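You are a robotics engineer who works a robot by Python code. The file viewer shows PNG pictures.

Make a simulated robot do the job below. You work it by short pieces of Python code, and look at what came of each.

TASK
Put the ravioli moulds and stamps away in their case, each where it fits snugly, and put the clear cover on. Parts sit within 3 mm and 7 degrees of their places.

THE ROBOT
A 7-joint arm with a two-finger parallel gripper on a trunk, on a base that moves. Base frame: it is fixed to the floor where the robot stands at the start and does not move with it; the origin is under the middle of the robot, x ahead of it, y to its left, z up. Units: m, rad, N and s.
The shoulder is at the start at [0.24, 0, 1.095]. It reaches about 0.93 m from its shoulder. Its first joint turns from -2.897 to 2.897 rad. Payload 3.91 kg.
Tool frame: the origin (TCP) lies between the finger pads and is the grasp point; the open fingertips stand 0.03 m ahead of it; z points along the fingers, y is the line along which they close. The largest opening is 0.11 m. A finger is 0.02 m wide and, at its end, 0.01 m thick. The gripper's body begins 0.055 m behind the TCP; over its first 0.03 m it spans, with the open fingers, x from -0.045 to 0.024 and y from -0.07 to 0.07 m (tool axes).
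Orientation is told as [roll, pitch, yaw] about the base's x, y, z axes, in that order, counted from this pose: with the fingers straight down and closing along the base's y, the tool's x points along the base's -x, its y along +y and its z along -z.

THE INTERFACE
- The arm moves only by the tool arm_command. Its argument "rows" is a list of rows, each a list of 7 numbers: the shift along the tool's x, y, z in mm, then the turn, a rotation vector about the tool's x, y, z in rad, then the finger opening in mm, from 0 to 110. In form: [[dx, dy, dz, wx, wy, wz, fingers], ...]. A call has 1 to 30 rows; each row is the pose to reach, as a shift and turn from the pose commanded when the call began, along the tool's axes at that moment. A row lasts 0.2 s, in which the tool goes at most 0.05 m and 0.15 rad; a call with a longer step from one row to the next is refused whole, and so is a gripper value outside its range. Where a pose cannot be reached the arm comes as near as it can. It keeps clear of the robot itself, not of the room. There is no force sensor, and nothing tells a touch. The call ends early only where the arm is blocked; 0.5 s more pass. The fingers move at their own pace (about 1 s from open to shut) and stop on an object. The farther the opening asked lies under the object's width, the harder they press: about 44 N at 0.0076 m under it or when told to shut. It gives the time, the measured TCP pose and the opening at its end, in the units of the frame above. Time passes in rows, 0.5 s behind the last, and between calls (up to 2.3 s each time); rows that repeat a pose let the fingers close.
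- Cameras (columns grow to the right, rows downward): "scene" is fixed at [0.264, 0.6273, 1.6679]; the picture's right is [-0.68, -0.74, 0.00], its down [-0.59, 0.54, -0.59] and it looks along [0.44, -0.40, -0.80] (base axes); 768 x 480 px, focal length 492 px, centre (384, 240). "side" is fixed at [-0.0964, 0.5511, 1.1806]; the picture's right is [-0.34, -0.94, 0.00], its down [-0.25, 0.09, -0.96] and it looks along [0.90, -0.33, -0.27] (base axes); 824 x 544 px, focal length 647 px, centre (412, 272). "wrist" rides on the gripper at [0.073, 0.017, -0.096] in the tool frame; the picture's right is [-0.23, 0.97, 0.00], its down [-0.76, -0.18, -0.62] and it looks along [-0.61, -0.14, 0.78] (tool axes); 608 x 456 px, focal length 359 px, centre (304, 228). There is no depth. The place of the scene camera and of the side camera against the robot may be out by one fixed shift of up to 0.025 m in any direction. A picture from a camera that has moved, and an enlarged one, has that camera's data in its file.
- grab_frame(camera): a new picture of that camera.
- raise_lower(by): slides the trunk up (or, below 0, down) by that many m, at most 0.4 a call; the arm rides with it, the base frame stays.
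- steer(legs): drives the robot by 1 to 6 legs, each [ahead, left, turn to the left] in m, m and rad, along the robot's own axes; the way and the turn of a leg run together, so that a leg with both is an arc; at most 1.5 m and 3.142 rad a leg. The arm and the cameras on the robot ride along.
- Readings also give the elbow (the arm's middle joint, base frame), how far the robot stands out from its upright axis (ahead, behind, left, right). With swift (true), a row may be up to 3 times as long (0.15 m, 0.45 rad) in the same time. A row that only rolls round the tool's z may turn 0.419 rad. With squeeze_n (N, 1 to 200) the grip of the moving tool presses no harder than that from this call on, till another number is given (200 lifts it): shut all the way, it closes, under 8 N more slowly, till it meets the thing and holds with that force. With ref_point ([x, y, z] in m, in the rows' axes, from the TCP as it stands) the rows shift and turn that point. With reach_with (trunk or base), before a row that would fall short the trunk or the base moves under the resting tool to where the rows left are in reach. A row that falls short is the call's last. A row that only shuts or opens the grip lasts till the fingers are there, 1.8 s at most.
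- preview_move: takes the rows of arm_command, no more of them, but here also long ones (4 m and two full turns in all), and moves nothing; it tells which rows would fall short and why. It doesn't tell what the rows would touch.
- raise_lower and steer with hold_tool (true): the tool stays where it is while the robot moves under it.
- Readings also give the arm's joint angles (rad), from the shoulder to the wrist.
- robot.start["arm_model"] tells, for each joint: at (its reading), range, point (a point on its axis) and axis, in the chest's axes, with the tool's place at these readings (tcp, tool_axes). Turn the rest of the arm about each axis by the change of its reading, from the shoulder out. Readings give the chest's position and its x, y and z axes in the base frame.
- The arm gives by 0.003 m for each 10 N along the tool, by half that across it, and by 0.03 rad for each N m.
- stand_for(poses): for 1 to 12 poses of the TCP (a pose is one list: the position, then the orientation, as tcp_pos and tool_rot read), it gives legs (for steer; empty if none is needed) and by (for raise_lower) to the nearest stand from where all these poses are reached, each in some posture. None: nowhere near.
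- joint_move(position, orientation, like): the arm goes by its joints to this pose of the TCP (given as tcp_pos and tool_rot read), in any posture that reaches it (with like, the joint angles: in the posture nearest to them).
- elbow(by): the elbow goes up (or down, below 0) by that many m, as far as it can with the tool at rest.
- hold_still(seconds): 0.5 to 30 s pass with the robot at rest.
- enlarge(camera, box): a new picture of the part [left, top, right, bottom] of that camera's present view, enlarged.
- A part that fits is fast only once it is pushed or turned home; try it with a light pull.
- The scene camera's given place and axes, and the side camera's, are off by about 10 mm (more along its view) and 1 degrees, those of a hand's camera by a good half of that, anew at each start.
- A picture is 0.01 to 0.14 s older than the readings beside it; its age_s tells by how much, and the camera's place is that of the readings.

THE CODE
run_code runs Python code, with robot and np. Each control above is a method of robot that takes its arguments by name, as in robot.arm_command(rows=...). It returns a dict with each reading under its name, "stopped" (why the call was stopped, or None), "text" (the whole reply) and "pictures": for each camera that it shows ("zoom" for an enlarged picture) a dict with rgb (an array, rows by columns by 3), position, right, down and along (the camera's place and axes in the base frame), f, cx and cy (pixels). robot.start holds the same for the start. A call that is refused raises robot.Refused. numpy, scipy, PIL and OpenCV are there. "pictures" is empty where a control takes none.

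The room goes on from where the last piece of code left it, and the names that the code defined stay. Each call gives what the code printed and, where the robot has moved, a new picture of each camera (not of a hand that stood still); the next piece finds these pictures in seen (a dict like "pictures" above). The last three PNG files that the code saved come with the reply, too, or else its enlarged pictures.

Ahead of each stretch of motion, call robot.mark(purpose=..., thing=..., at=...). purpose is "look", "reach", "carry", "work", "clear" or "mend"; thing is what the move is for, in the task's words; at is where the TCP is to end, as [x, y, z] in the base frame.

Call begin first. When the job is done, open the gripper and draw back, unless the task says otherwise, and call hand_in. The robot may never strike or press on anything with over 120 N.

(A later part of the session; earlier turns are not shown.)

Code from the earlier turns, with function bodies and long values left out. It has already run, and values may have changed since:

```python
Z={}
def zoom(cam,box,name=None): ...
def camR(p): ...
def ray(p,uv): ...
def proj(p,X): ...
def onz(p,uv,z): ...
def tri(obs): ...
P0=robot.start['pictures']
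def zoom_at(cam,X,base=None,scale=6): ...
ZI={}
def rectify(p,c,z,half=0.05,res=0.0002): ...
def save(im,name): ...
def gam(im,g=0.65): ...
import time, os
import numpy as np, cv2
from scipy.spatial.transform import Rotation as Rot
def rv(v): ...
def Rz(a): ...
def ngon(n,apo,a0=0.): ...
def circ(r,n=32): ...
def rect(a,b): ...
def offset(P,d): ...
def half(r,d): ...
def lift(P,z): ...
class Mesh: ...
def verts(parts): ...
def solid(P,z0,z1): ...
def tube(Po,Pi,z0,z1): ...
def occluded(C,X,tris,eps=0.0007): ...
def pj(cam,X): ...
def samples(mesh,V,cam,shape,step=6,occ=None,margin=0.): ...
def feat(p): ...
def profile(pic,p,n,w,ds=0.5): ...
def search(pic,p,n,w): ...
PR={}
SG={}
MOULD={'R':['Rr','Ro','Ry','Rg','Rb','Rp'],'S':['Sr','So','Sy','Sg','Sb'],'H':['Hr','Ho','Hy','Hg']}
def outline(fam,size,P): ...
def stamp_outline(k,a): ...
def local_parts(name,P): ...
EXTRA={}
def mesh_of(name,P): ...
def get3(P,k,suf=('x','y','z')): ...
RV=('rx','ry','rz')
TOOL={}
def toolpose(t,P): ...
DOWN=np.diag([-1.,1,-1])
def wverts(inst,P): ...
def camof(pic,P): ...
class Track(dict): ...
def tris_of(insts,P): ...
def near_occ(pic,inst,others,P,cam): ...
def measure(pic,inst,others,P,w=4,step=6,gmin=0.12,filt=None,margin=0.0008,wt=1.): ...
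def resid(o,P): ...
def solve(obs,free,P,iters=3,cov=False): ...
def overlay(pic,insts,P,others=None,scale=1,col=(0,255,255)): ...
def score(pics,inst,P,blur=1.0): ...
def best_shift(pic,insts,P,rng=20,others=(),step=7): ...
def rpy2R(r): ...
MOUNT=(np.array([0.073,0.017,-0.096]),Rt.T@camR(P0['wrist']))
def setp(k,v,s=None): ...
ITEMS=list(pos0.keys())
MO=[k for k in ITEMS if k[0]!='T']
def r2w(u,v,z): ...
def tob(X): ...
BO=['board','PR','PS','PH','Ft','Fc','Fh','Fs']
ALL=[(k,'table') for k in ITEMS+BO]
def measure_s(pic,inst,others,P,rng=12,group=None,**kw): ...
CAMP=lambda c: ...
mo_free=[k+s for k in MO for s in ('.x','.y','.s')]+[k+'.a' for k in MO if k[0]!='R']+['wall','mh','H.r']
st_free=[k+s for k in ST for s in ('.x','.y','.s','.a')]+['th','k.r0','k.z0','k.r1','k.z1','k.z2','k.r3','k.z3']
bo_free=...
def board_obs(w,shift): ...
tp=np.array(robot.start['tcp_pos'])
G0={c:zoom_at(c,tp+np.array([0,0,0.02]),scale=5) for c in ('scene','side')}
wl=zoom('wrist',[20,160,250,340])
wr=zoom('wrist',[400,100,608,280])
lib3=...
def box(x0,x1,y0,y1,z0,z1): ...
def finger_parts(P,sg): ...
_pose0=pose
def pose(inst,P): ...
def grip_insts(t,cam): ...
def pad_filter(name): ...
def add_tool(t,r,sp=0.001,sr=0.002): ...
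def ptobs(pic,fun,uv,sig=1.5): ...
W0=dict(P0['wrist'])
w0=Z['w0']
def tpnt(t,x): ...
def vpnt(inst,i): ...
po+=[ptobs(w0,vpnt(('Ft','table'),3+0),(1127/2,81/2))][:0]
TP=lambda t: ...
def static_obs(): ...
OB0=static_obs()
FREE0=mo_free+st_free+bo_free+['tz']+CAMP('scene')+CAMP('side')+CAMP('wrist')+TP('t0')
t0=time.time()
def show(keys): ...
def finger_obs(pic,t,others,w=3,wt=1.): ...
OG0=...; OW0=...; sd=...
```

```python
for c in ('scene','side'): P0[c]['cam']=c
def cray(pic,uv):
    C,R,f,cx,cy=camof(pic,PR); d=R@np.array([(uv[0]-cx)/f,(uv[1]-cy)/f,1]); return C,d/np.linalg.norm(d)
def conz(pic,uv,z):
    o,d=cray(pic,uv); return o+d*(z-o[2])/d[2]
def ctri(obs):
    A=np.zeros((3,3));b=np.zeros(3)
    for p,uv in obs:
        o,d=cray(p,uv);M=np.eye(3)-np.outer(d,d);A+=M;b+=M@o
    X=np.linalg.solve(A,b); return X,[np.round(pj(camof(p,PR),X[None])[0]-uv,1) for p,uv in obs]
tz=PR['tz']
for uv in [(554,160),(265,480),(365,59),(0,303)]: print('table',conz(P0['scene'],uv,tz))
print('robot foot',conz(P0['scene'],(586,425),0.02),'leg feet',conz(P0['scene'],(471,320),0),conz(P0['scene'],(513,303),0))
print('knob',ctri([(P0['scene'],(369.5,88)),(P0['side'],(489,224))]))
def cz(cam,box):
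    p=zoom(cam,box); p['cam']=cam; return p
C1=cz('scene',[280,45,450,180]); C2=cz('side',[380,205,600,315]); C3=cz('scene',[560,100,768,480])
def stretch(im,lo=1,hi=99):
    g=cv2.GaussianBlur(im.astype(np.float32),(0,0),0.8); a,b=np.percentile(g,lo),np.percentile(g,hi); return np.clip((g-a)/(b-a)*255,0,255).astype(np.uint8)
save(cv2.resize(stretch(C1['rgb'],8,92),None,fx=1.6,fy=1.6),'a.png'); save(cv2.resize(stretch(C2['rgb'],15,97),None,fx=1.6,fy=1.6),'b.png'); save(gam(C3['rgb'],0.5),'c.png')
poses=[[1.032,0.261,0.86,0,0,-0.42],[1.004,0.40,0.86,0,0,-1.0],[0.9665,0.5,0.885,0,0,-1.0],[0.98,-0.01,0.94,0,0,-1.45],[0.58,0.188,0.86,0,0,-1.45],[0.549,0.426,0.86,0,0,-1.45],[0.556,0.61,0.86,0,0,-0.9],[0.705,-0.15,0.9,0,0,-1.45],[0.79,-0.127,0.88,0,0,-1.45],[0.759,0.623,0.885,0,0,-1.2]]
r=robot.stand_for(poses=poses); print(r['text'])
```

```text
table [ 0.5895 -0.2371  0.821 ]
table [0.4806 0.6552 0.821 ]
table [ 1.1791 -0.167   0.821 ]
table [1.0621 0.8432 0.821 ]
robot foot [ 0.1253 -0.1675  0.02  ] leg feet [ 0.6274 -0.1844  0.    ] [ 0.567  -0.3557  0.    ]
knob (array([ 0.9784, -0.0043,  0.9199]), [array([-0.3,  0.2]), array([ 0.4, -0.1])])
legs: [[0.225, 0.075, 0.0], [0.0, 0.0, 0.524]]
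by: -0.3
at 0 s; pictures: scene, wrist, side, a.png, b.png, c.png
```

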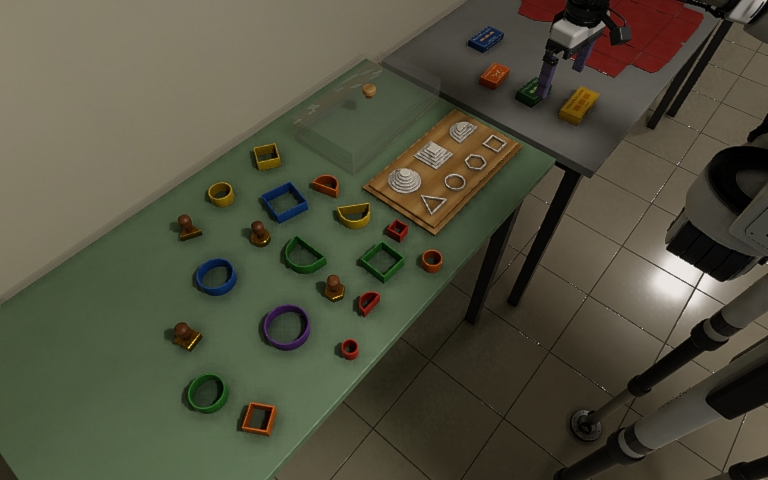

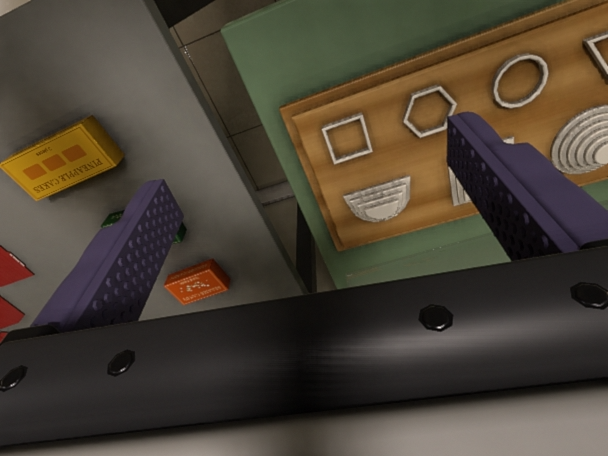

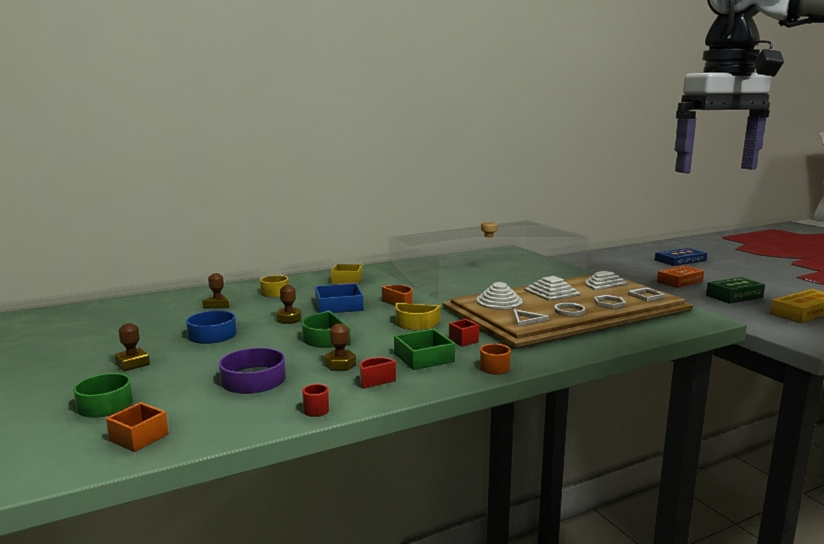

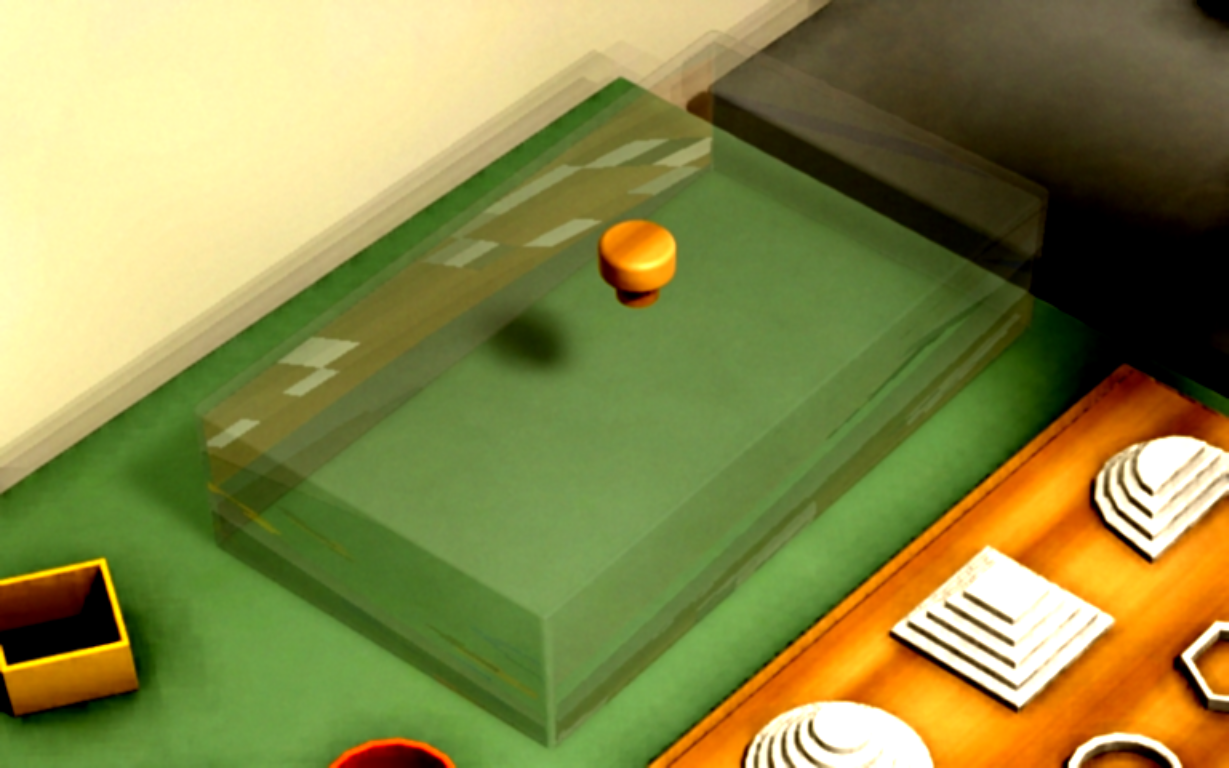

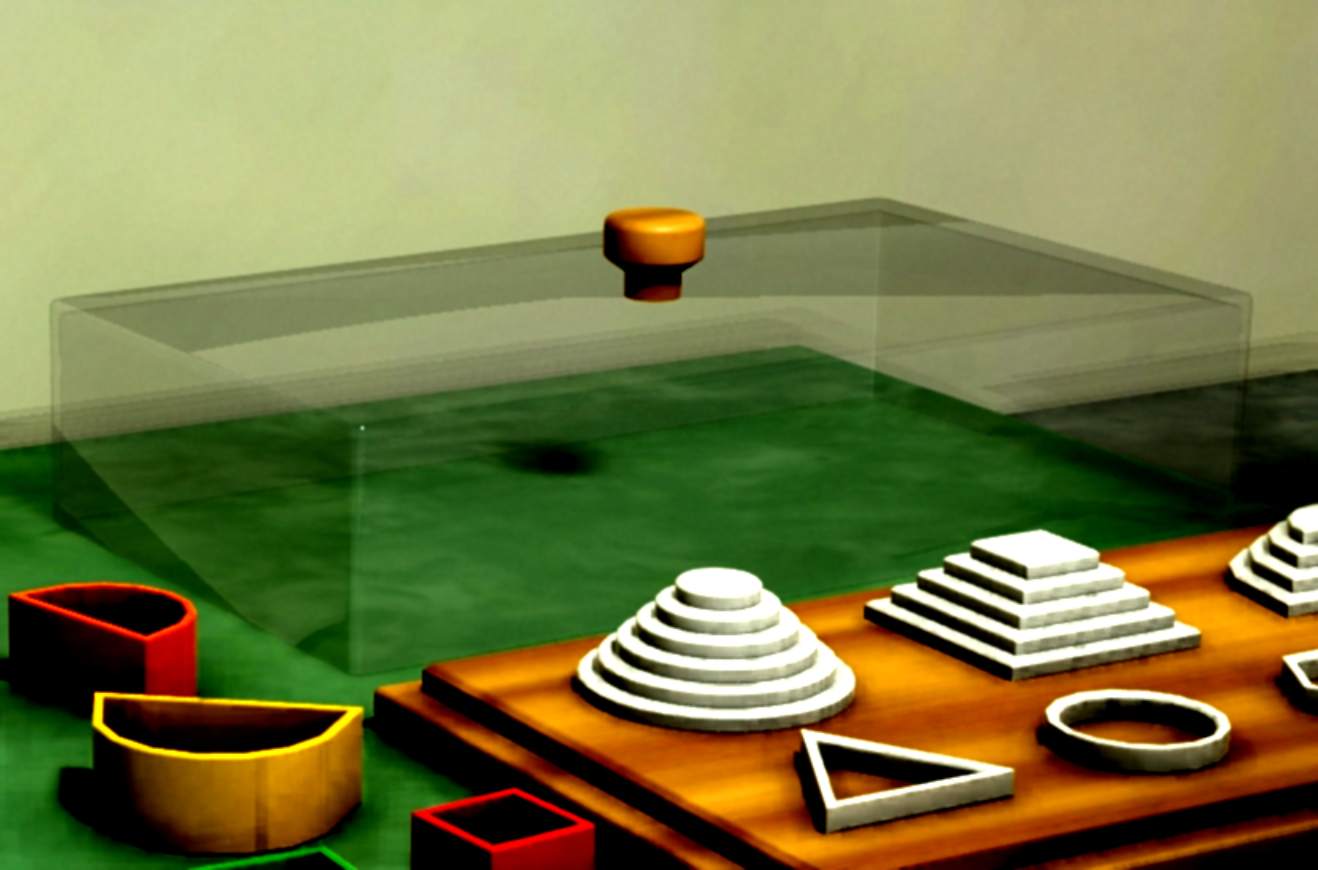

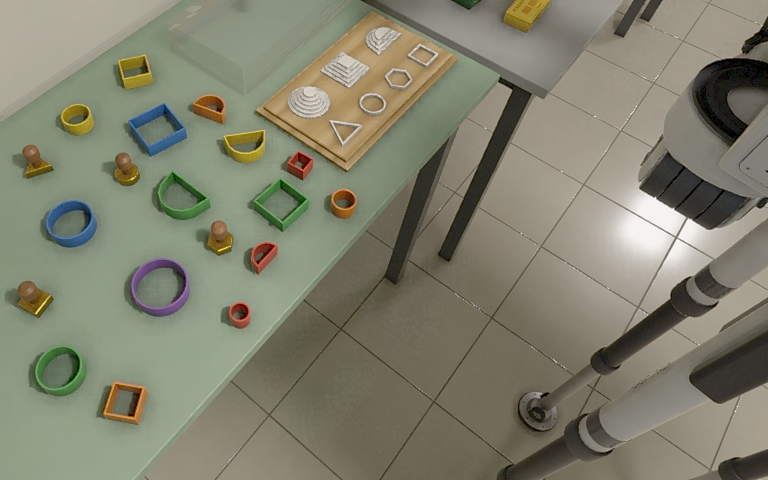

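```python
lib4=r'''
def cover_parts(P):
    prof=[(P['c.r0'],P['c.h']),(P['c.r0'],P['c.z0']),(P['c.r1'],P['c.z1']),(P['c.r1'],P['c.z2']),(P['c.r3'],P['c.z3'])]
    return [solid(rect(P['c.a'],P['c.b']),0,P['c.h']),([lift(circ(r,24),z) for r,z in prof],False)]
EXTRA['cover']=cover_parts
def yawR(y): return Rz(y)@DOWN
def yaw_of(R): return np.arctan2(-R[0,1],R[1,1])
def mj(s):
    s=np.clip(s,0,1); return s*s*(3-2*s)
def make_rows(path):
    p0,R0=CMD['p'],CMD['R']
    return [[float(x) for x in np.r_[R0.T@(p-p0)*1000,Rot.from_matrix(R0.T@R).as_rotvec(),w*1000]] for p,R,w in path]
LOG=[]
def go(path,**kw):
    rows=make_rows(path); r=robot.arm_command(rows=rows,**kw)
    CMD['p'],CMD['R'],CMD['w']=path[-1][0].copy(),path[-1][1].copy(),path[-1][2]
    y=yaw_of(CMD['R']); CMD['yaw']=y+2*np.pi*np.round((CMD.get('next',CMD['yaw'])-y)/(2*np.pi)); CMD.pop('next',None)
    LOG.append((CMD['p'].copy(),CMD['R'].copy(),{k:v for k,v in r.items() if k!='pictures'}))
    e=np.array(r['tcp_pos'])-CMD['p']; er=Rot.from_matrix(rpy2R(r['tool_rot'])@CMD['R'].T).as_rotvec()
    print('t=%.1f'%r['time'],'rows',len(rows),'stopped',r['stopped'],'tcp',r['tcp_pos'],'err mm',np.round(e*1000,1),'rot',np.round(er*1000,1),'w',r['gripper_width'],'q',r['joint angles'])
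    CMD['last']=r
    if r['stopped'] or np.linalg.norm(e)>0.008: print(r['text']); raise RuntimeError('stopped')
    return r
def steps_ok(path,lim=0.047,rl=0.145):
    pp,RR=CMD['p'],CMD['R']
    for p,R,w in path:
        if np.linalg.norm(p-pp)>lim or Rot.from_matrix(RR.T@R).magnitude()>rl: return False
        pp,RR=p,R
    return True
def arc(p1,yaw1,w1,ztop=None,up=0.0,down=0.0,tilt=None,wwin=(0.1,0.7),nmin=3,slow=0.4):
    # one flowing path: straight up by `up`, over at ztop, straight down by `down`
    p0=CMD['p']; y0=CMD['yaw']; w0=CMD['w']; p1=np.array(p1,float)
    t0=Rot.from_matrix(CMD['R']@yawR(y0).T).as_rotvec(); t1=np.zeros(3) if tilt is None else np.array(tilt)
    if ztop is None: ztop=max(p0[2]+up,p1[2]+down)
    a=p0+[0,0,up]; b=p1+[0,0,down]; u=np.linspace(0,1,200)[:,None]
    c1=np.r_[a[:2],max(ztop,a[2])]; c2=np.r_[b[:2],max(ztop,b[2])]
    D=np.linalg.norm((b-a)[:2]); h=np.r_[(b-a)[:2],0]/max(D,1e-9)
    k=min(0.07,D/2); e1=c1+h*k; e2=c2-h*k
    if ztop<max(a[2],b[2])+1e-6 and (up==0 or down==0):
        m=c2 if up==0 else c1
        if up==0 and a[2]>b[2]+0.03: m=np.r_[b[:2],b[2]+min(0.08,a[2]-b[2])]
        mid=(1-u)**2*a+2*u*(1-u)*m+u*u*b
    else:
        mid=np.vstack([(1-u)**2*a+2*u*(1-u)*c1+u*u*e1,e1+(e2-e1)*u,(1-u)**2*e2+2*u*(1-u)*c2+u*u*b])
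    sm=np.r_[0,np.cumsum(np.linalg.norm(np.diff(mid,axis=0),axis=1))]; sm=sm/max(sm[-1],1e-9)
    pts=np.vstack([p0+(a-p0)*u,mid,b+(p1-b)*u]); prog=np.r_[np.zeros(200),sm,np.ones(200)]
    yp=0.5*prog+0.5*mj(prog)
    ds=np.maximum(np.linalg.norm(np.diff(pts,axis=0),axis=1)/0.047,np.abs(np.diff(yp))*abs(yaw1-y0)/0.145)
    S=np.r_[0,np.cumsum(ds+1e-9)]; L=S[-1]
    for n in range(max(nmin,int(L)),31):
        i=np.arange(1,n+1); v=np.minimum(np.minimum((i-0.35)/2.2,((n+1-i)-0.6)*slow/1.2),1.0); s=np.cumsum(v)/v.sum()*L
        P_=np.c_[[np.interp(s,S,pts[:,j]) for j in range(3)]].T; g=np.interp(s,S,yp); pg=np.interp(s,S,prog)
        path=[(P_[j],rv(t0+(t1-t0)*g[j])@yawR(y0+(yaw1-y0)*g[j]),w0+(w1-w0)*float(np.clip((pg[j]-wwin[0])/(wwin[1]-wwin[0]),0,1)>0)) for j in range(n)]
        if steps_ok(path): CMD['next']=yaw1; return path
    raise ValueError('too long')
def footprint(name,P):
    p,R=pose((name,'table'),P); return (local_parts(name,P)[0][0][0]@R.T+p)[:,:2]
def pdist(A,B):
    def dens(Q): return np.vstack([Q+(np.roll(Q,-1,0)-Q)*t for t in np.linspace(0,1,12,endpoint=False)])
    Bf=(B*1000).astype(np.float32); Af=(A*1000).astype(np.float32)
    return min(min(-cv2.pointPolygonTest(Bf,(float(x),float(y)),True) for x,y in dens(A)*1000),min(-cv2.pointPolygonTest(Af,(float(x),float(y)),True) for x,y in dens(B)*1000))
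def gwidth(k):
    if k[0]=='T': return 2*PR['k.r1']
    if k=='cover': return 2*PR['c.r1']
    o=outline(k[0],PR[k+'.s'],PR); return o[:,0].max()-o[:,0].min()
def gcentre(k):
    if k[0]=='H':
        o=outline('H',PR[k+'.s'],PR); return np.array([(o[:,0].max()+o[:,0].min())/2,0,0])
    return np.zeros(3)
def room(k,yaw,left,extra=0.016):
    p,R=pose((k,'table'),PR); c=(p+R@gcentre(k))[:2]; w=gwidth(k)+extra; out=[]
    for sg in (1,-1):
        F=(rect(0.0105,0.008)+[0,sg*(w/2+0.008)])@Rz(yaw)[:2,:2].T+c
        out+=[(round(pdist(F,footprint(o,PR)),1),o) for o in left if o!=k]
    return sorted(out)[:2]
'''
open('lib4.py','w').write(lib4); exec(lib4)
CMD=dict(p=np.array([0.618,-0.176,1.0815]),R=yawR(0.),yaw=0.,w=0.110)
for k,v in {'cover.x':0.9784,'cover.y':-0.0043,'cover.a':0.12,'c.a':0.093,'c.b':0.168,'c.h':0.078,'c.r0':0.008,'c.z0':0.086,'c.r1':0.0145,'c.z1':0.09,'c.z2':0.1,'c.r3':0.012,'c.z3':0.103}.items(): setp(k,v,0.05)
CI=('cover','table')
cp=[(C1,4,(716,29)),(C1,5,(1047,190)),(C1,7,(197,410)),(C1,2+4,None),(C1,3,None)]
# vertex order: 0 (+a,+b) 1 (-a,+b) 2 (-a,-b) 3 (+a,-b); 4..7 the same on top
cpo=[ptobs(p,vpnt(CI,i),np.array(uv)/1.6) for p,i,uv in [(C1,7,(716,29)),(C1,6,(1048,189)),(C1,4,(196,409)),(C1,5,(547,616)),(C1,1,(552,746)),(C1,0,(216,543)),(C2,4,(50,299)),(C2,7,(880,196)),(C2,6,(1253,294)),(C2,5,(362,426)),(C2,1,(355,675))]]
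co_free=['cover.x','cover.y','cover.a','c.a','c.b','c.h']; kn_free=['c.r0','c.z0','c.r1','c.z1','c.z2','c.r3','c.z3']
solve(cpo,co_free,PR,3); print([np.round(resid(o,PR),1) for o in cpo]); show(co_free)
CK={c:zoom_at(c,np.array([1.0238,-0.0208,0.925])) for c in ('scene','side')}
for c in CK: CK[c]['cam']=c
def part_filter(i): return lambda s,m,V:m.pid[s['I']]==i
for it in range(4):
    OK_=[measure(CK[c],CI,[],PR,w=6 if it<2 else 3,step=4,filt=part_filter(1)) for c in CK]
    OC_=[o for o in [measure(p,CI,ALL,PR,w=3,gmin=0.03,filt=lambda s,m,V:(m.pid[s['I']]==0)&s['S']) for p in (C1,C2)] if o is not None]
    solve(OK_+OC_+cpo,co_free+kn_free,PR,2)
show(co_free+kn_free)
save(np.vstack([np.hstack([overlay(p,[CI],PR)[:480,:768] for p in pp]) for pp in ((C1,C2),(CK['scene'],CK['side']))]),'a.png')
left=ITEMS+['board','cover']
for k in MO:
    ys={'R':[-128,-83,-38,7],'S':[(np.degrees(PR[k+'.a'])%90)-90-90,(np.degrees(PR[k+'.a'])%90)-90,(np.degrees(PR[k+'.a'])%90)],'H':[np.degrees(PR[k+'.a'])-90]}[k[0]]
    print(k,round(gwidth(k)*1000,1),[(round(y),room(k,np.radians(y),left)[0]) for y in ys])
k='Sr'; path=arc([PR[k+'.x'],PR[k+'.y'],0.905],PR[k+'.a']-np.pi/2,gwidth(k)+0.018,down=0.015)
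print(np.round(np.array(make_rows(path)),2)); print(robot.preview_move(rows=make_rows(path))['text'])
```

```text
[array([-1.8, -0.6]), array([ 0.2, -0.2]), array([-1.4, -0.8]), array([-0.2, -0.4]), array([0.7, 1.4]), array([1. , 0.4]), array([1.6, 0.8]), array([0.9, 0.7]), array([-0.2, -0.1]), array([-2.,  0.]), array([1.1, 0.3])]
{'cover.x': 980.47, 'cover.y': -5.4, 'cover.a': 155.94, 'c.a': 92.47, 'c.b': 167.47, 'c.h': 72.95}
{'cover.x': 979.68, 'cover.y': -4.71, 'cover.a': 156.16, 'c.a': 92.8, 'c.b': 167.87, 'c.h': 73.55, 'c.r0': 8.77, 'c.z0': 84.84, 'c.r1': 15.8, 'c.z1': 87.45, 'c.z2': 97.88, 'c.r3': 14.72, 'c.z3': 99.17}
Rp 78.8 [(-128, (56.1, 'Th')), (-83, (44.9, 'Rr')), (-38, (43.9, 'Th')), (7, (28.9, 'Th'))]
Rb 68.7 [(-128, (51.9, 'Ts')), (-83, (63.7, 'Tt')), (-38, (63.5, 'Tc')), (7, (41.6, 'Tc'))]
Rg 58.7 [(-128, (43.5, 'Ts')), (-83, (24.2, 'So')), (-38, (22.7, 'So')), (7, (57.2, 'So'))]
Ry 48.7 [(-128, (49.3, 'Tt')), (-83, (46.5, 'Sb')), (-38, (39.9, 'Sb')), (7, (44.0, 'Tt'))]
Ro 38.7 [(-128, (23.0, 'board')), (-83, (24.1, 'Sg')), (-38, (10.1, 'Sg')), (7, (29.2, 'board'))]
Rr 28.7 [(-128, (32.8, 'Hr')), (-83, (42.4, 'Rp')), (-38, (42.9, 'Rp')), (7, (32.4, 'Hr'))]
Sb 70.7 [(-97, (41.0, 'Hg')), (-7, (13.7, 'Ho')), (83, (41.0, 'Hg'))]
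Sg 60.7 [(-175, (9.3, 'Sr')), (-85, (38.9, 'Ro')), (5, (9.3, 'Sr'))]
Sy 50.7 [(-114, (55.6, 'Sb')), (-24, (39.8, 'cover')), (66, (55.6, 'Sb'))]
So 40.8 [(-142, (56.2, 'Rg')), (-52, (24.2, 'Rg')), (38, (56.2, 'Rg'))]
Sr 30.6 [(-167, (3.1, 'board')), (-77, (28.4, 'Hy')), (13, (3.1, 'board'))]
Hg 55.1 [(7, (64.8, 'Rp'))]
Hy 45.0 [(59, (29.5, 'Ho'))]
Ho 34.7 [(202, (20.3, 'cover'))]
Hr 24.7 [(-82, (10.5, 'Th'))]
[[ -2.23  13.22   3.01   0.     0.     0.02 110.  ]
 [ -7.87  46.74  10.88   0.     0.     0.1   48.64]
 [-15.24  90.51  21.82   0.     0.     0.24  48.64]
 [-21.69 128.84  32.14   0.     0.     0.39  48.64]
 [-27.58 163.79  42.3    0.     0.     0.53  48.64]
 [-33.2  197.2   52.88   0.     0.     0.67  48.64]
 [-38.77 230.27  64.46   0.     0.     0.82  48.64]
 [-44.46 264.05  77.9    0.     0.     0.96  48.64]
 [-50.47 299.78  94.96   0.     0.     1.1   48.64]
 [-56.81 337.41 119.78   0.     0.     1.24  48.64]
 [-60.55 359.64 148.86   0.     0.     1.33  48.64]
 [-60.93 361.89 170.3    0.     0.     1.35  48.64]
 [-60.93 361.89 176.5    0.     0.     1.35  48.64]]
every row is in reach
at 0 s; pictures: scene, wrist, side, a.png
```

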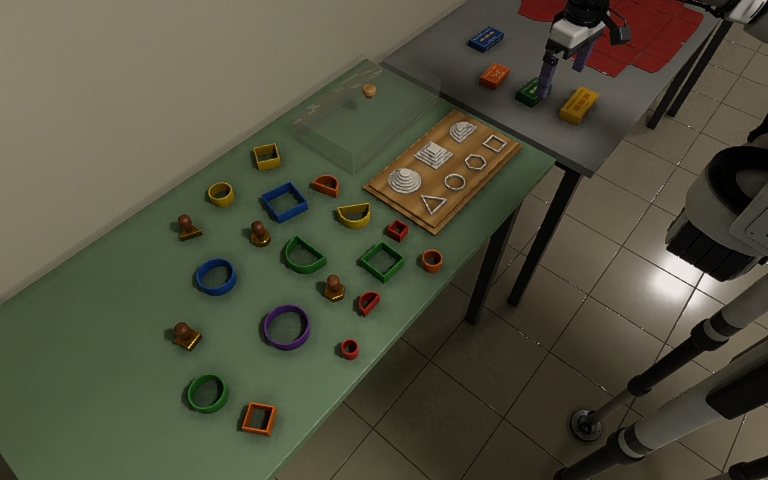

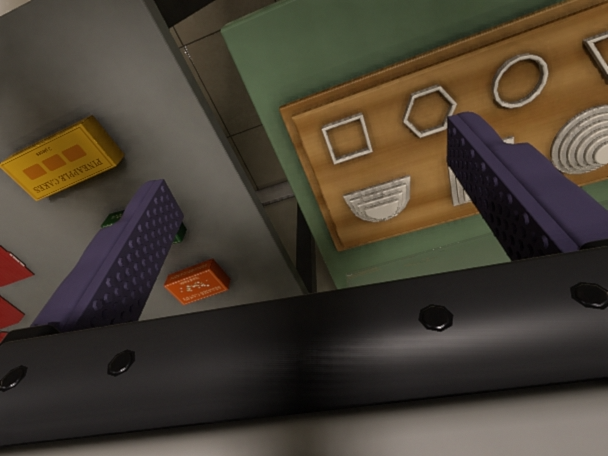

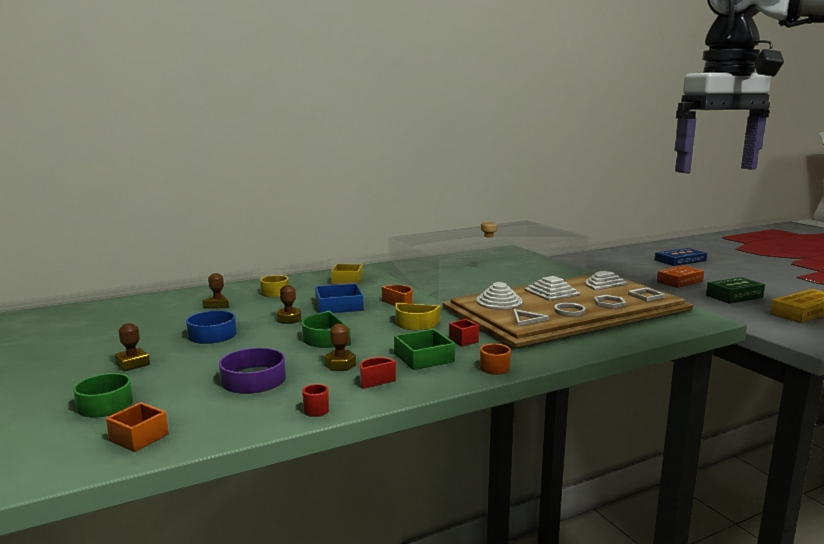

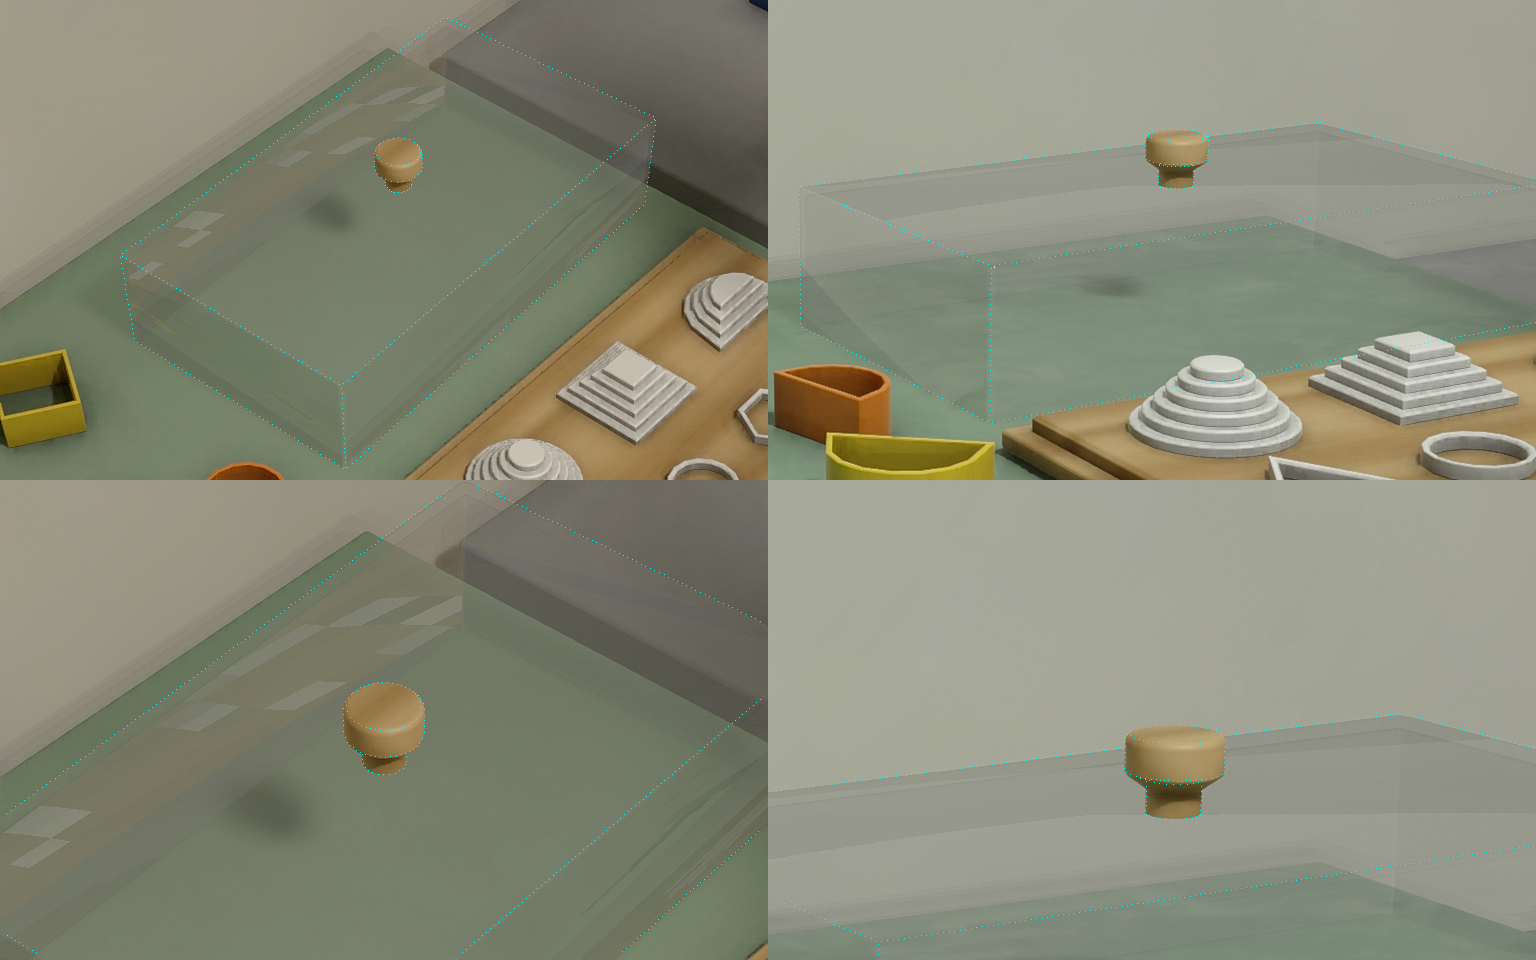

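```python
robot.mark(purpose='reach',thing='red square mould',at=[PR['Sr.x'],PR['Sr.y'],0.861])
r=go(path); print(r['text']); print({k:v for k,v in r['pictures'].get('wrist',{}).items() if k!='rgb'})
```

```text
t=3.1 rows 13 stopped None tcp [0.6765, 0.1854, 0.9037] err mm [-2.4 -0.5 -1.3] rot [2.  0.4 1.2] w 0.0485 q [0.541, 1.803, -1.698, 1.904, -1.391, 1.375, -0.461]
time: 3.1
tcp_pos: [0.6765, 0.1854, 0.9037]
tool_rot: [0.0, 0.002, -1.349]
gripper_width: 0.0485
joint angles: [0.541, 1.803, -1.698, 1.904, -1.391, 1.375, -0.461]
elbow: [0.5564, -0.1478, 1.1718]
joints allow a turn about the tool's z of: [3.491, -2.443]
trunk travel left (down, up): [-0.61, 0.072]
robot x, y, heading: [-0.0002, -0.0007, 0.001]
stands out: [0.737, 0.34, 0.34, 0.34]
chest position: [0.1399, -0.001, 1.093]
chest axes: [[1.0, 0.0, 0.0], [0.0, 1.0, 0.0], [0.0, 0.0, 1.0]]
{}
at 3 s; pictures: scene, wrist, side
```

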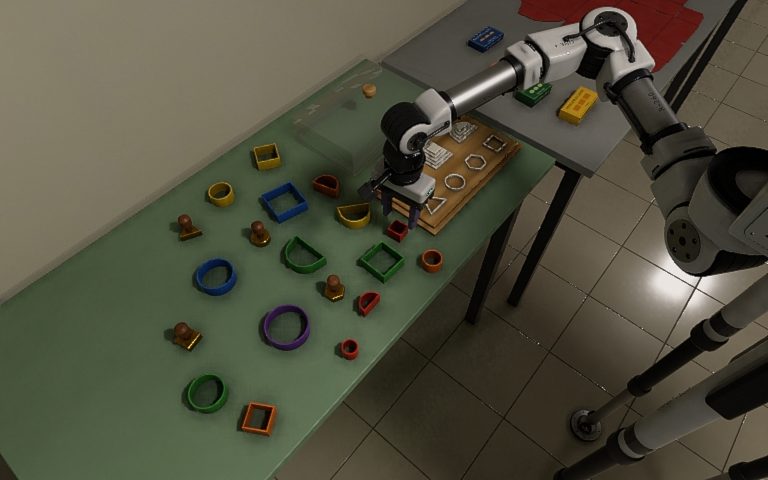

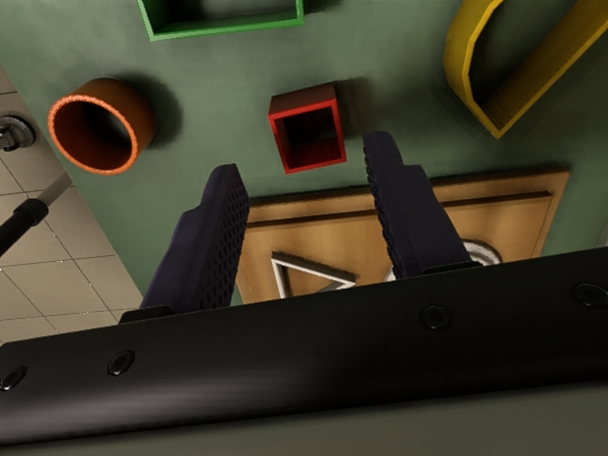

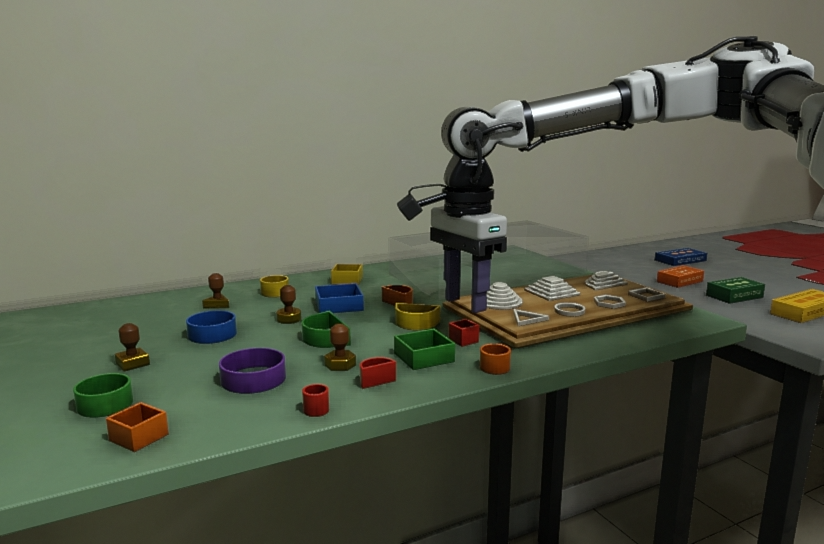

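```python
lib5=r'''
AM=robot.start['arm_model']
def fk(q):
    p=np.array(AM['tcp'],float); R=np.array(AM['tool_axes'],float).T
    for i in range(6,-1,-1):
        M=rv(np.array(AM['axis'][i])/np.linalg.norm(AM['axis'][i])*(q[i]-AM['at'][i])); c=np.array(AM['point'][i]); p=c+M@(p-c); R=M@R
    return p,R
def zoom_on(cam,X,t,pad=1.15,smax=6):
    base=dict(cam=cam,t=t,f=P0[cam]['f'],cx=P0[cam]['cx'],cy=P0[cam]['cy']); h,w=P0[cam]['rgb'].shape[:2]
    uv=pj(camof(base,PR),np.atleast_2d(X)); lo=np.maximum(uv.min(0),0); hi=np.minimum(uv.max(0),[w,h]); c=(lo+hi)/2
    s=max(1,min(smax,w/((hi-lo)[0]*pad+1),h/((hi-lo)[1]*pad+1))); hw,hh=w/s/2,h/s/2
    u=min(max(c[0],hw),w-hw); v=min(max(c[1],hh),h-hh)
    p=robot.enlarge(camera=cam,box=[int(round(u-hw)),int(round(v-hh)),int(round(u+hw)),int(round(v+hh))])['pictures']['zoom']
    p['cam']=cam; p['t']=t; return p
NT=[0]; INFO={}
def new_t():
    NT[0]+=1; t='t%d'%NT[0]; r=CMD['last']; add_tool(t,r)
    W=robot.grab_frame(camera='wrist')['pictures']['wrist']; W['cam']='wrist'; W['t']=t
    Rw=camR(W)@MOUNT[1].T; pw=np.array(W['position'])-Rw@MOUNT[0]
    pf,Rf=fk(r['joint angles']); A=np.array(r['chest axes']).T; pf=np.array(r['chest position'])+A@pf
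    INFO[t]=dict(cmd=(CMD['p'].copy(),CMD['R'].copy()),read=TOOL[t],cam=(pw,Rw),fk=(pf,A@Rf))
    return t,W
def compare(t):
    p,R=INFO[t]['cmd']
    for k in ('read','cam','fk','vis'):
        a,B=INFO[t][k] if k!='vis' else toolpose(t,PR)
        print(' ',t,k,'- cmd',np.round((a-p)*1000,2),np.round(Rot.from_matrix(B@R.T).as_rotvec()*1000,1))
def rep(obs): print([(o['cam']['cam'][:2],o['inst'][0],len(o['t']),round(float(np.median(np.abs(resid(o,PR)))*o['mm']),2)) for o in obs])
def tile(ims,h=480):
    return np.hstack([cv2.resize(i,(int(i.shape[1]*h/i.shape[0]),h),interpolation=cv2.INTER_AREA) if i.shape[0]!=h else i for i in ims])
def nn(L): return [o for o in L if o is not None]
def tipbox(t):
    return np.vstack([wverts(i,PR)[4:8] for i in grip_insts(t,'wrist')[:2]]+[toolpose(t,PR)[0]+[0,0,0.035]])
'''
open('lib5.py','w').write(lib5); exec(lib5)
t,W=new_t(); compare(t)
G1={c:zoom_on(c,np.vstack([tipbox(t),wverts(('Sr','table'),PR)]),t) for c in ('scene','side')}
W1=zoom_on('wrist',np.vstack([tipbox(t)[:8],wverts(('Sr','table'),PR)]),t,pad=1.3)
gi=grip_insts(t,'wrist')
for c in G1: print(c,best_shift(G1[c],gi[:2],PR,25))
for k in ['Sr','Ro','Sg','Hy','Ft']: print(k,best_shift(W,[(k,'table')],PR,20,gi))
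save(tile([overlay(G1[c],grip_insts(t,c)[:2]+ALL,PR) for c in G1]),'a.png')
save(tile([overlay(p,gi+ALL,PR) for p in (W,W1)],456),'b.png')
print(W1['position'],W['position'])
```

```text
t1 read - cmd [-2.43 -0.49 -1.3 ] [2.  0.4 1.2]
  t1 cam - cmd [-1.95  0.31 -1.22] [ 1.6 -2.2  1.1]
  t1 fk - cmd [-1.36 -1.32 -1.31] [ 2.3 -2.2  0.6]
  t1 vis - cmd [-2.43 -0.49 -1.3 ] [2.  0.4 1.2]
scene (array([ 0., -2.]), np.float64(0.2723526399302689))
side (array([ 0., -8.]), np.float64(0.32876107403241533))
Sr (array([ 1., -1.]), np.float64(0.6865189511751392))
Ro (array([ 1., -2.]), np.float64(0.6872366654752481))
Sg (array([ 2., -1.]), np.float64(0.6427820742130279))
Hy (array([-1., -1.]), np.float64(0.6885153442621231))
Ft (array([ 0., -2.]), np.float64(0.698626720905304))
[0.6773 0.261  0.9999] [0.6773 0.261  0.9999]
at 3 s; pictures: a.png, b.png
```

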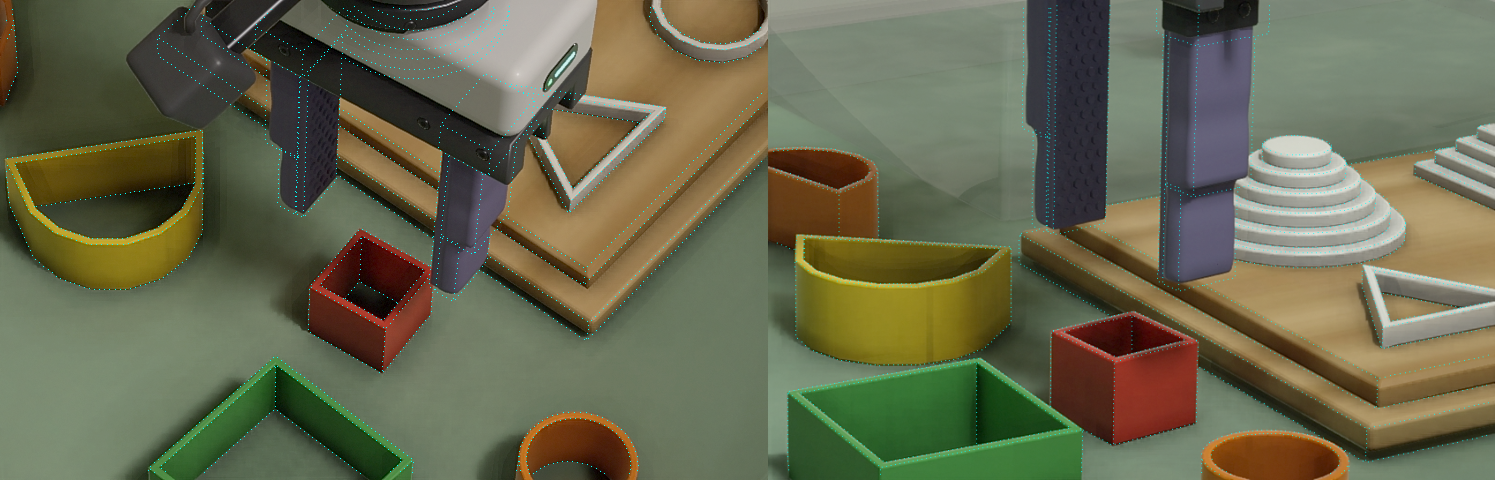

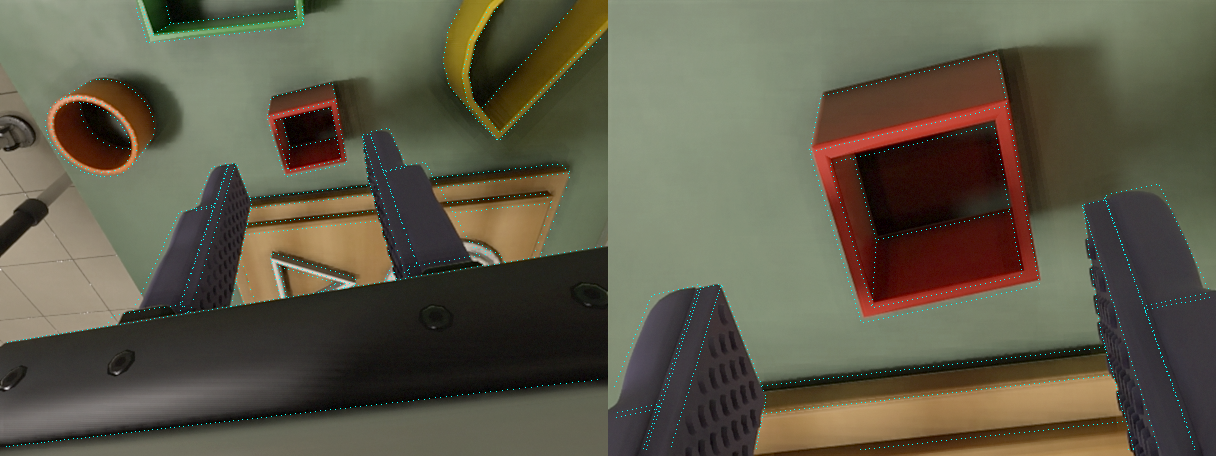

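```python
EXTRA['body']=lambda P:[box(-0.0225,P['g.x'],-0.058,0.058,-0.075,P['g.z']),box(-0.03,0.0225,-0.058,0.058,-0.102,-0.075),solid(circ(0.042,16),-0.17,-0.102)]
EXTRA['wcam']=lambda P:[box(0.066,0.105,0.0,0.04,-0.135,-0.095)]
WORLD={k:(k,'table') for k in ITEMS+BO}
def world(excl=()): return [v for k,v in WORLD.items() if k not in excl]
def view_obs(pic,t,names,extra=(),w=3,shift=False,**kw):
    gi=grip_insts(t,pic['cam']); f=measure_s if shift else measure
    return nn([f(pic,WORLD[k],world()+gi+list(extra),PR,w=w,**kw) for k in names])
GLOB=FREE0+['f.e','f.hx','f.z']
OB_ALL=OB0+OG0+OW0
o1=view_obs(W,t,['Sr','Ro','Sg','Hy','Ft'],shift=True,margin=0.002)+view_obs(W1,t,['Sr'],shift=True,margin=0.002)
for o in o1:o['sig']*=3
solve(OB_ALL+o1+finger_obs(W1,t,world()),GLOB+TP(t),PR,3)
for it in range(2):
    o1=view_obs(W,t,['Sr','Ro','Sg','Hy','Ft','board'],margin=0.002,w=2.5)+view_obs(W1,t,['Sr'],margin=0.002,w=4)+sum([finger_obs(p,t,world(),w=4 if it==0 else 3) for p in (W1,G1['scene'],G1['side'])],[])
    sd=solve(OB_ALL+o1,GLOB+TP(t),PR,3,cov=True)
rep(o1); rep(OG0+OW0); compare(t)
show(['tz']+CAMP('scene')+CAMP('side')+CAMP('wrist')+TP('t0')+TP(t)+['f.e','f.hx','f.z','Sr.x','Sr.y','Sr.a','board.x','board.y','board.a','PR.d','Sr.s','Rp.s','mh'])
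OB_ALL+=o1; GLOB+=TP(t)
save(tile([overlay(G1[c],grip_insts(t,c)+ALL,PR) for c in G1]),'a.png')
save(tile([overlay(p,gi+ALL,PR) for p in (W,W1)],456),'b.png')
```

```text
[('wr', 'Sr', 112, 0.21), ('wr', 'Ro', 113, 0.16), ('wr', 'Sg', 103, 0.14), ('wr', 'Hy', 147, 0.14), ('wr', 'Ft', 64, 0.24), ('wr', 'board', 177, 0.41), ('wr', 'Sr', 323, 0.07), ('wr', 'fP', 102, 0.14), ('wr', 'fN', 65, 0.05), ('sc', 'fP', 46, 0.11), ('sc', 'fN', 25, 0.1), ('si', 'fP', 101, 0.03), ('si', 'fN', 48, 0.02)]
[('sc', 'fP', 30, 0.04), ('sc', 'fN', 51, 0.05), ('si', 'fP', 46, 0.02), ('si', 'fN', 96, 0.03), ('wr', 'fN', 155, 0.03), ('wr', 'fP', 160, 0.02), ('wr', 'board', 520, 0.31), ('wr', 'PR', 239, 0.34), ('wr', 'PS', 48, 0.66), ('wr', 'PH', 223, 0.45), ('wr', 'Ft', 49, 0.08), ('wr', 'Fc', 141, 0.2), ('wr', 'Fh', 123, 0.16), ('wr', 'Fs', 135, 0.14)]
  t1 read - cmd [-2.43 -0.49 -1.3 ] [2.  0.4 1.2]
  t1 cam - cmd [-1.95  0.31 -1.22] [ 1.6 -2.2  1.1]
  t1 fk - cmd [-1.36 -1.32 -1.31] [ 2.3 -2.2  0.6]
  t1 vis - cmd [-2.03 -0.32 -0.68] [1.3 0.3 2.3]
{'tz': 819.92, 'scene.x': 0.92, 'scene.y': 0.53, 'scene.z': -22.13, 'scene.rx': -1.3, 'scene.ry': 21.21, 'scene.rz': -6.18, 'side.x': -3.52, 'side.y': 4.28, 'side.z': -17.27, 'side.rx': 3.85, 'side.ry': -0.5, 'side.rz': -8.7, 'wrist.x': -4.07, 'wrist.y': -0.36, 'wrist.z': -0.95, 'wrist.rx': -3.78, 'wrist.ry': 5.94, 'wrist.rz': 5.01, 't0.x': -0.38, 't0.y': -0.19, 't0.z': -0.5, 't0.rx': 1.68, 't0.ry': 2.01, 't0.rz': 0.42, 't0.w': 110.36, 't1.x': 0.4, 't1.y': 0.17, 't1.z': 0.62, 't1.rx': -0.64, 't1.ry': -0.19, 't1.rz': 1.05, 't1.w': 48.53, 'f.e': 0.72, 'f.hx': 9.66, 'f.z': 29.98, 'Sr.x': 679.71, 'Sr.y': 186.1, 'Sr.a': 218.9, 'board.x': 743.03, 'board.y': -26.62, 'board.a': 118.39, 'PR.d': 5.01, 'Sr.s': 15.37, 'Rp.s': 39.46, 'mh': 25.84}
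at 3 s; pictures: a.png, b.png
```

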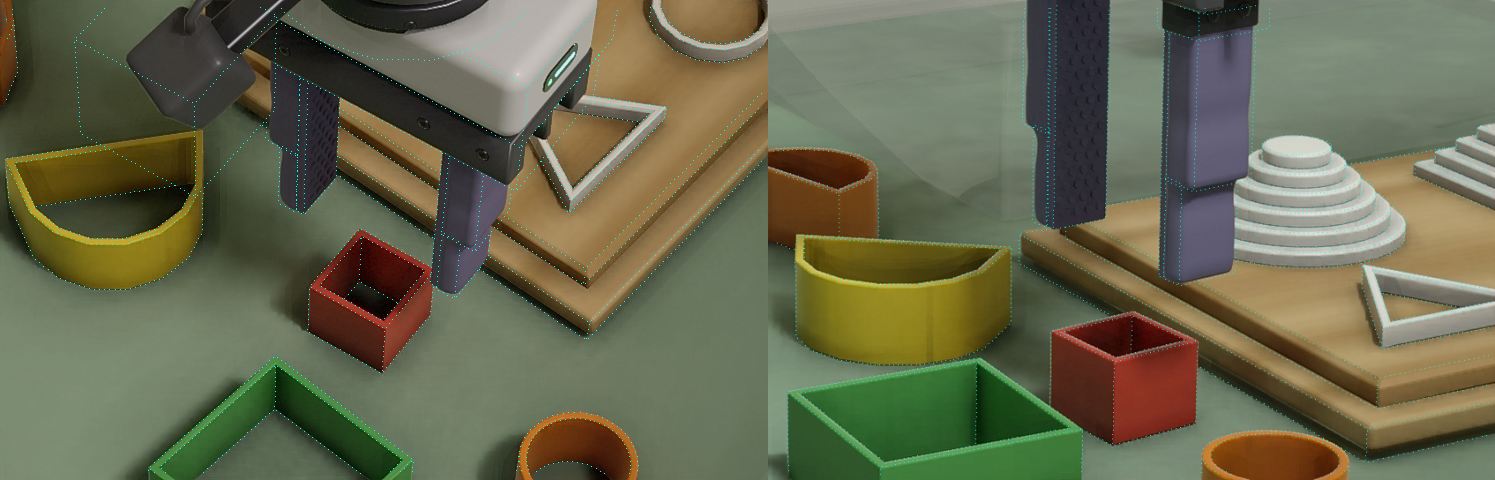

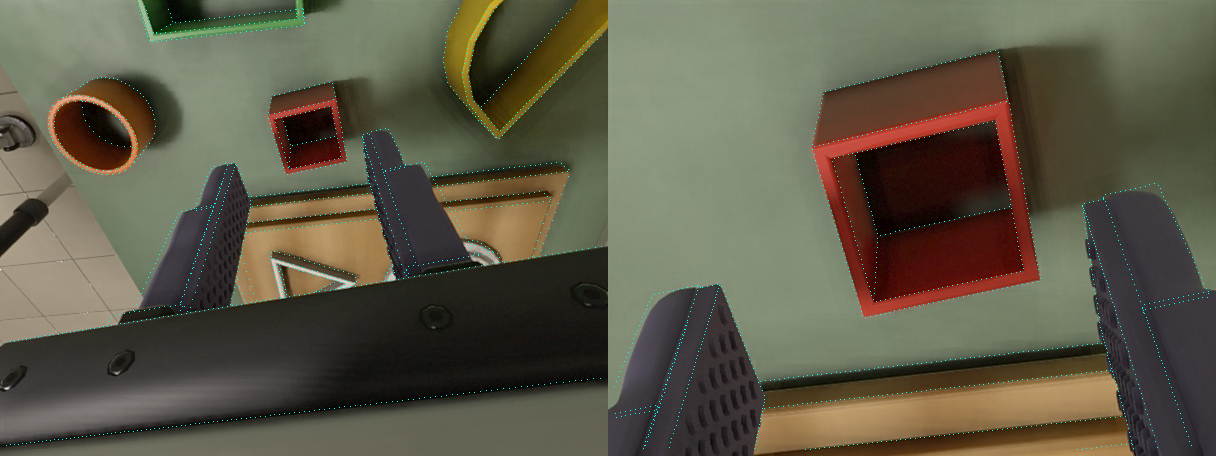

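```python
lib6=r'''
BIAS=dict(p=np.zeros(3),r=np.zeros(3))
def set_bias(t,gain=1.):
    p,R=toolpose(t,PR); pc,Rc=INFO[t]['cmd']
    BIAS['p']=BIAS['p']+gain*(p-pc-BIAS['p']); BIAS['r']=BIAS['r']+gain*(Rot.from_matrix(R@Rc.T).as_rotvec()-BIAS['r'])
def grip_h(k): return 0.033 if k[0]=='T' else 0.010   # fingertips above the part's underside
def grasp_point(k):
    p,R=pose((k,'table'),PR); return p+R@gcentre(k)+[0,0,grip_h(k)+0.03]
def arc_true(p,yaw,w,**kw):
    return arc(np.array(p)-BIAS['p'],yaw-BIAS['r'][2],w,tilt=[-BIAS['r'][0],-BIAS['r'][1],0],**kw)
def shut(path): return path+[(path[-1][0],path[-1][1],0.0)]
def slot(k):
    # the part's place in the board's frame
    if k[0]=='T': return np.array([PR['F'+k[1]+'.x'],PR['F'+k[1]+'.y'],PR['b.z1']])
    L=MOULD[k[0]]; h='P'+k[0]
    return np.array([PR[h+'.x'],PR[h+'.y'],PR['b.z1']+(len(L)-1-L.index(k))*PR['sh']])
def slot_w(k):
    p,R=pose(('board','table'),PR); return p+R@slot(k)
def note_grip(k,yaw):
    key='g'+k; p,R=grasp_point(k),yawR(yaw); q,Q=pose((k,'table'),PR)
    d=R.T@(q-p)
    for a,v,s in zip('xyz',d,(0.003,0.001,0.003)): setp(key+'.'+a,v,s)
    setp(key+'.rx',0,0.02);setp(key+'.ry',0,0.03);setp(key+'.a',PR[k+'.a']-yaw,0.05)
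    WORLD.pop(k,None)
def tool_for(k,q,a,Rpart=None):
    # tool pose that puts the held part's underside centre at q with heading a
    key='g'+k; yaw=a-PR[key+'.a']; R=yawR(yaw); return q-R@get3(PR,key),yaw
'''
open('lib6.py','w').write(lib6); exec(lib6)
set_bias(t); k='Sr'; yaw=PR[k+'.a']-np.pi/2
path=shut(arc_true(grasp_point(k),yaw,CMD['w'],down=0.025,nmin=4))
print(np.round(np.array(make_rows(path)),3))
r=go(path,squeeze_n=15); note_grip(k,yaw)
```

```text
[[-0.085  2.434  7.349  0.    -0.001  0.001 48.64 ]
 [-0.099  2.856 27.93   0.    -0.001  0.004 48.64 ]
 [-0.099  2.856 40.743  0.    -0.001  0.004 48.64 ]
 [-0.099  2.856 44.404  0.    -0.001  0.004 48.64 ]
 [-0.099  2.856 44.404  0.    -0.001  0.004  0.   ]]
t=6.2 rows 5 stopped None tcp [0.6819, 0.188, 0.8603] err mm [ 0.2  1.6 -0.3] rot [ 0.1  1.  -1.8] w 0.03 q [0.513, 1.745, -1.777, 1.883, -1.464, 1.323, -0.445]
at 6 s; pictures: scene, wrist, side
```

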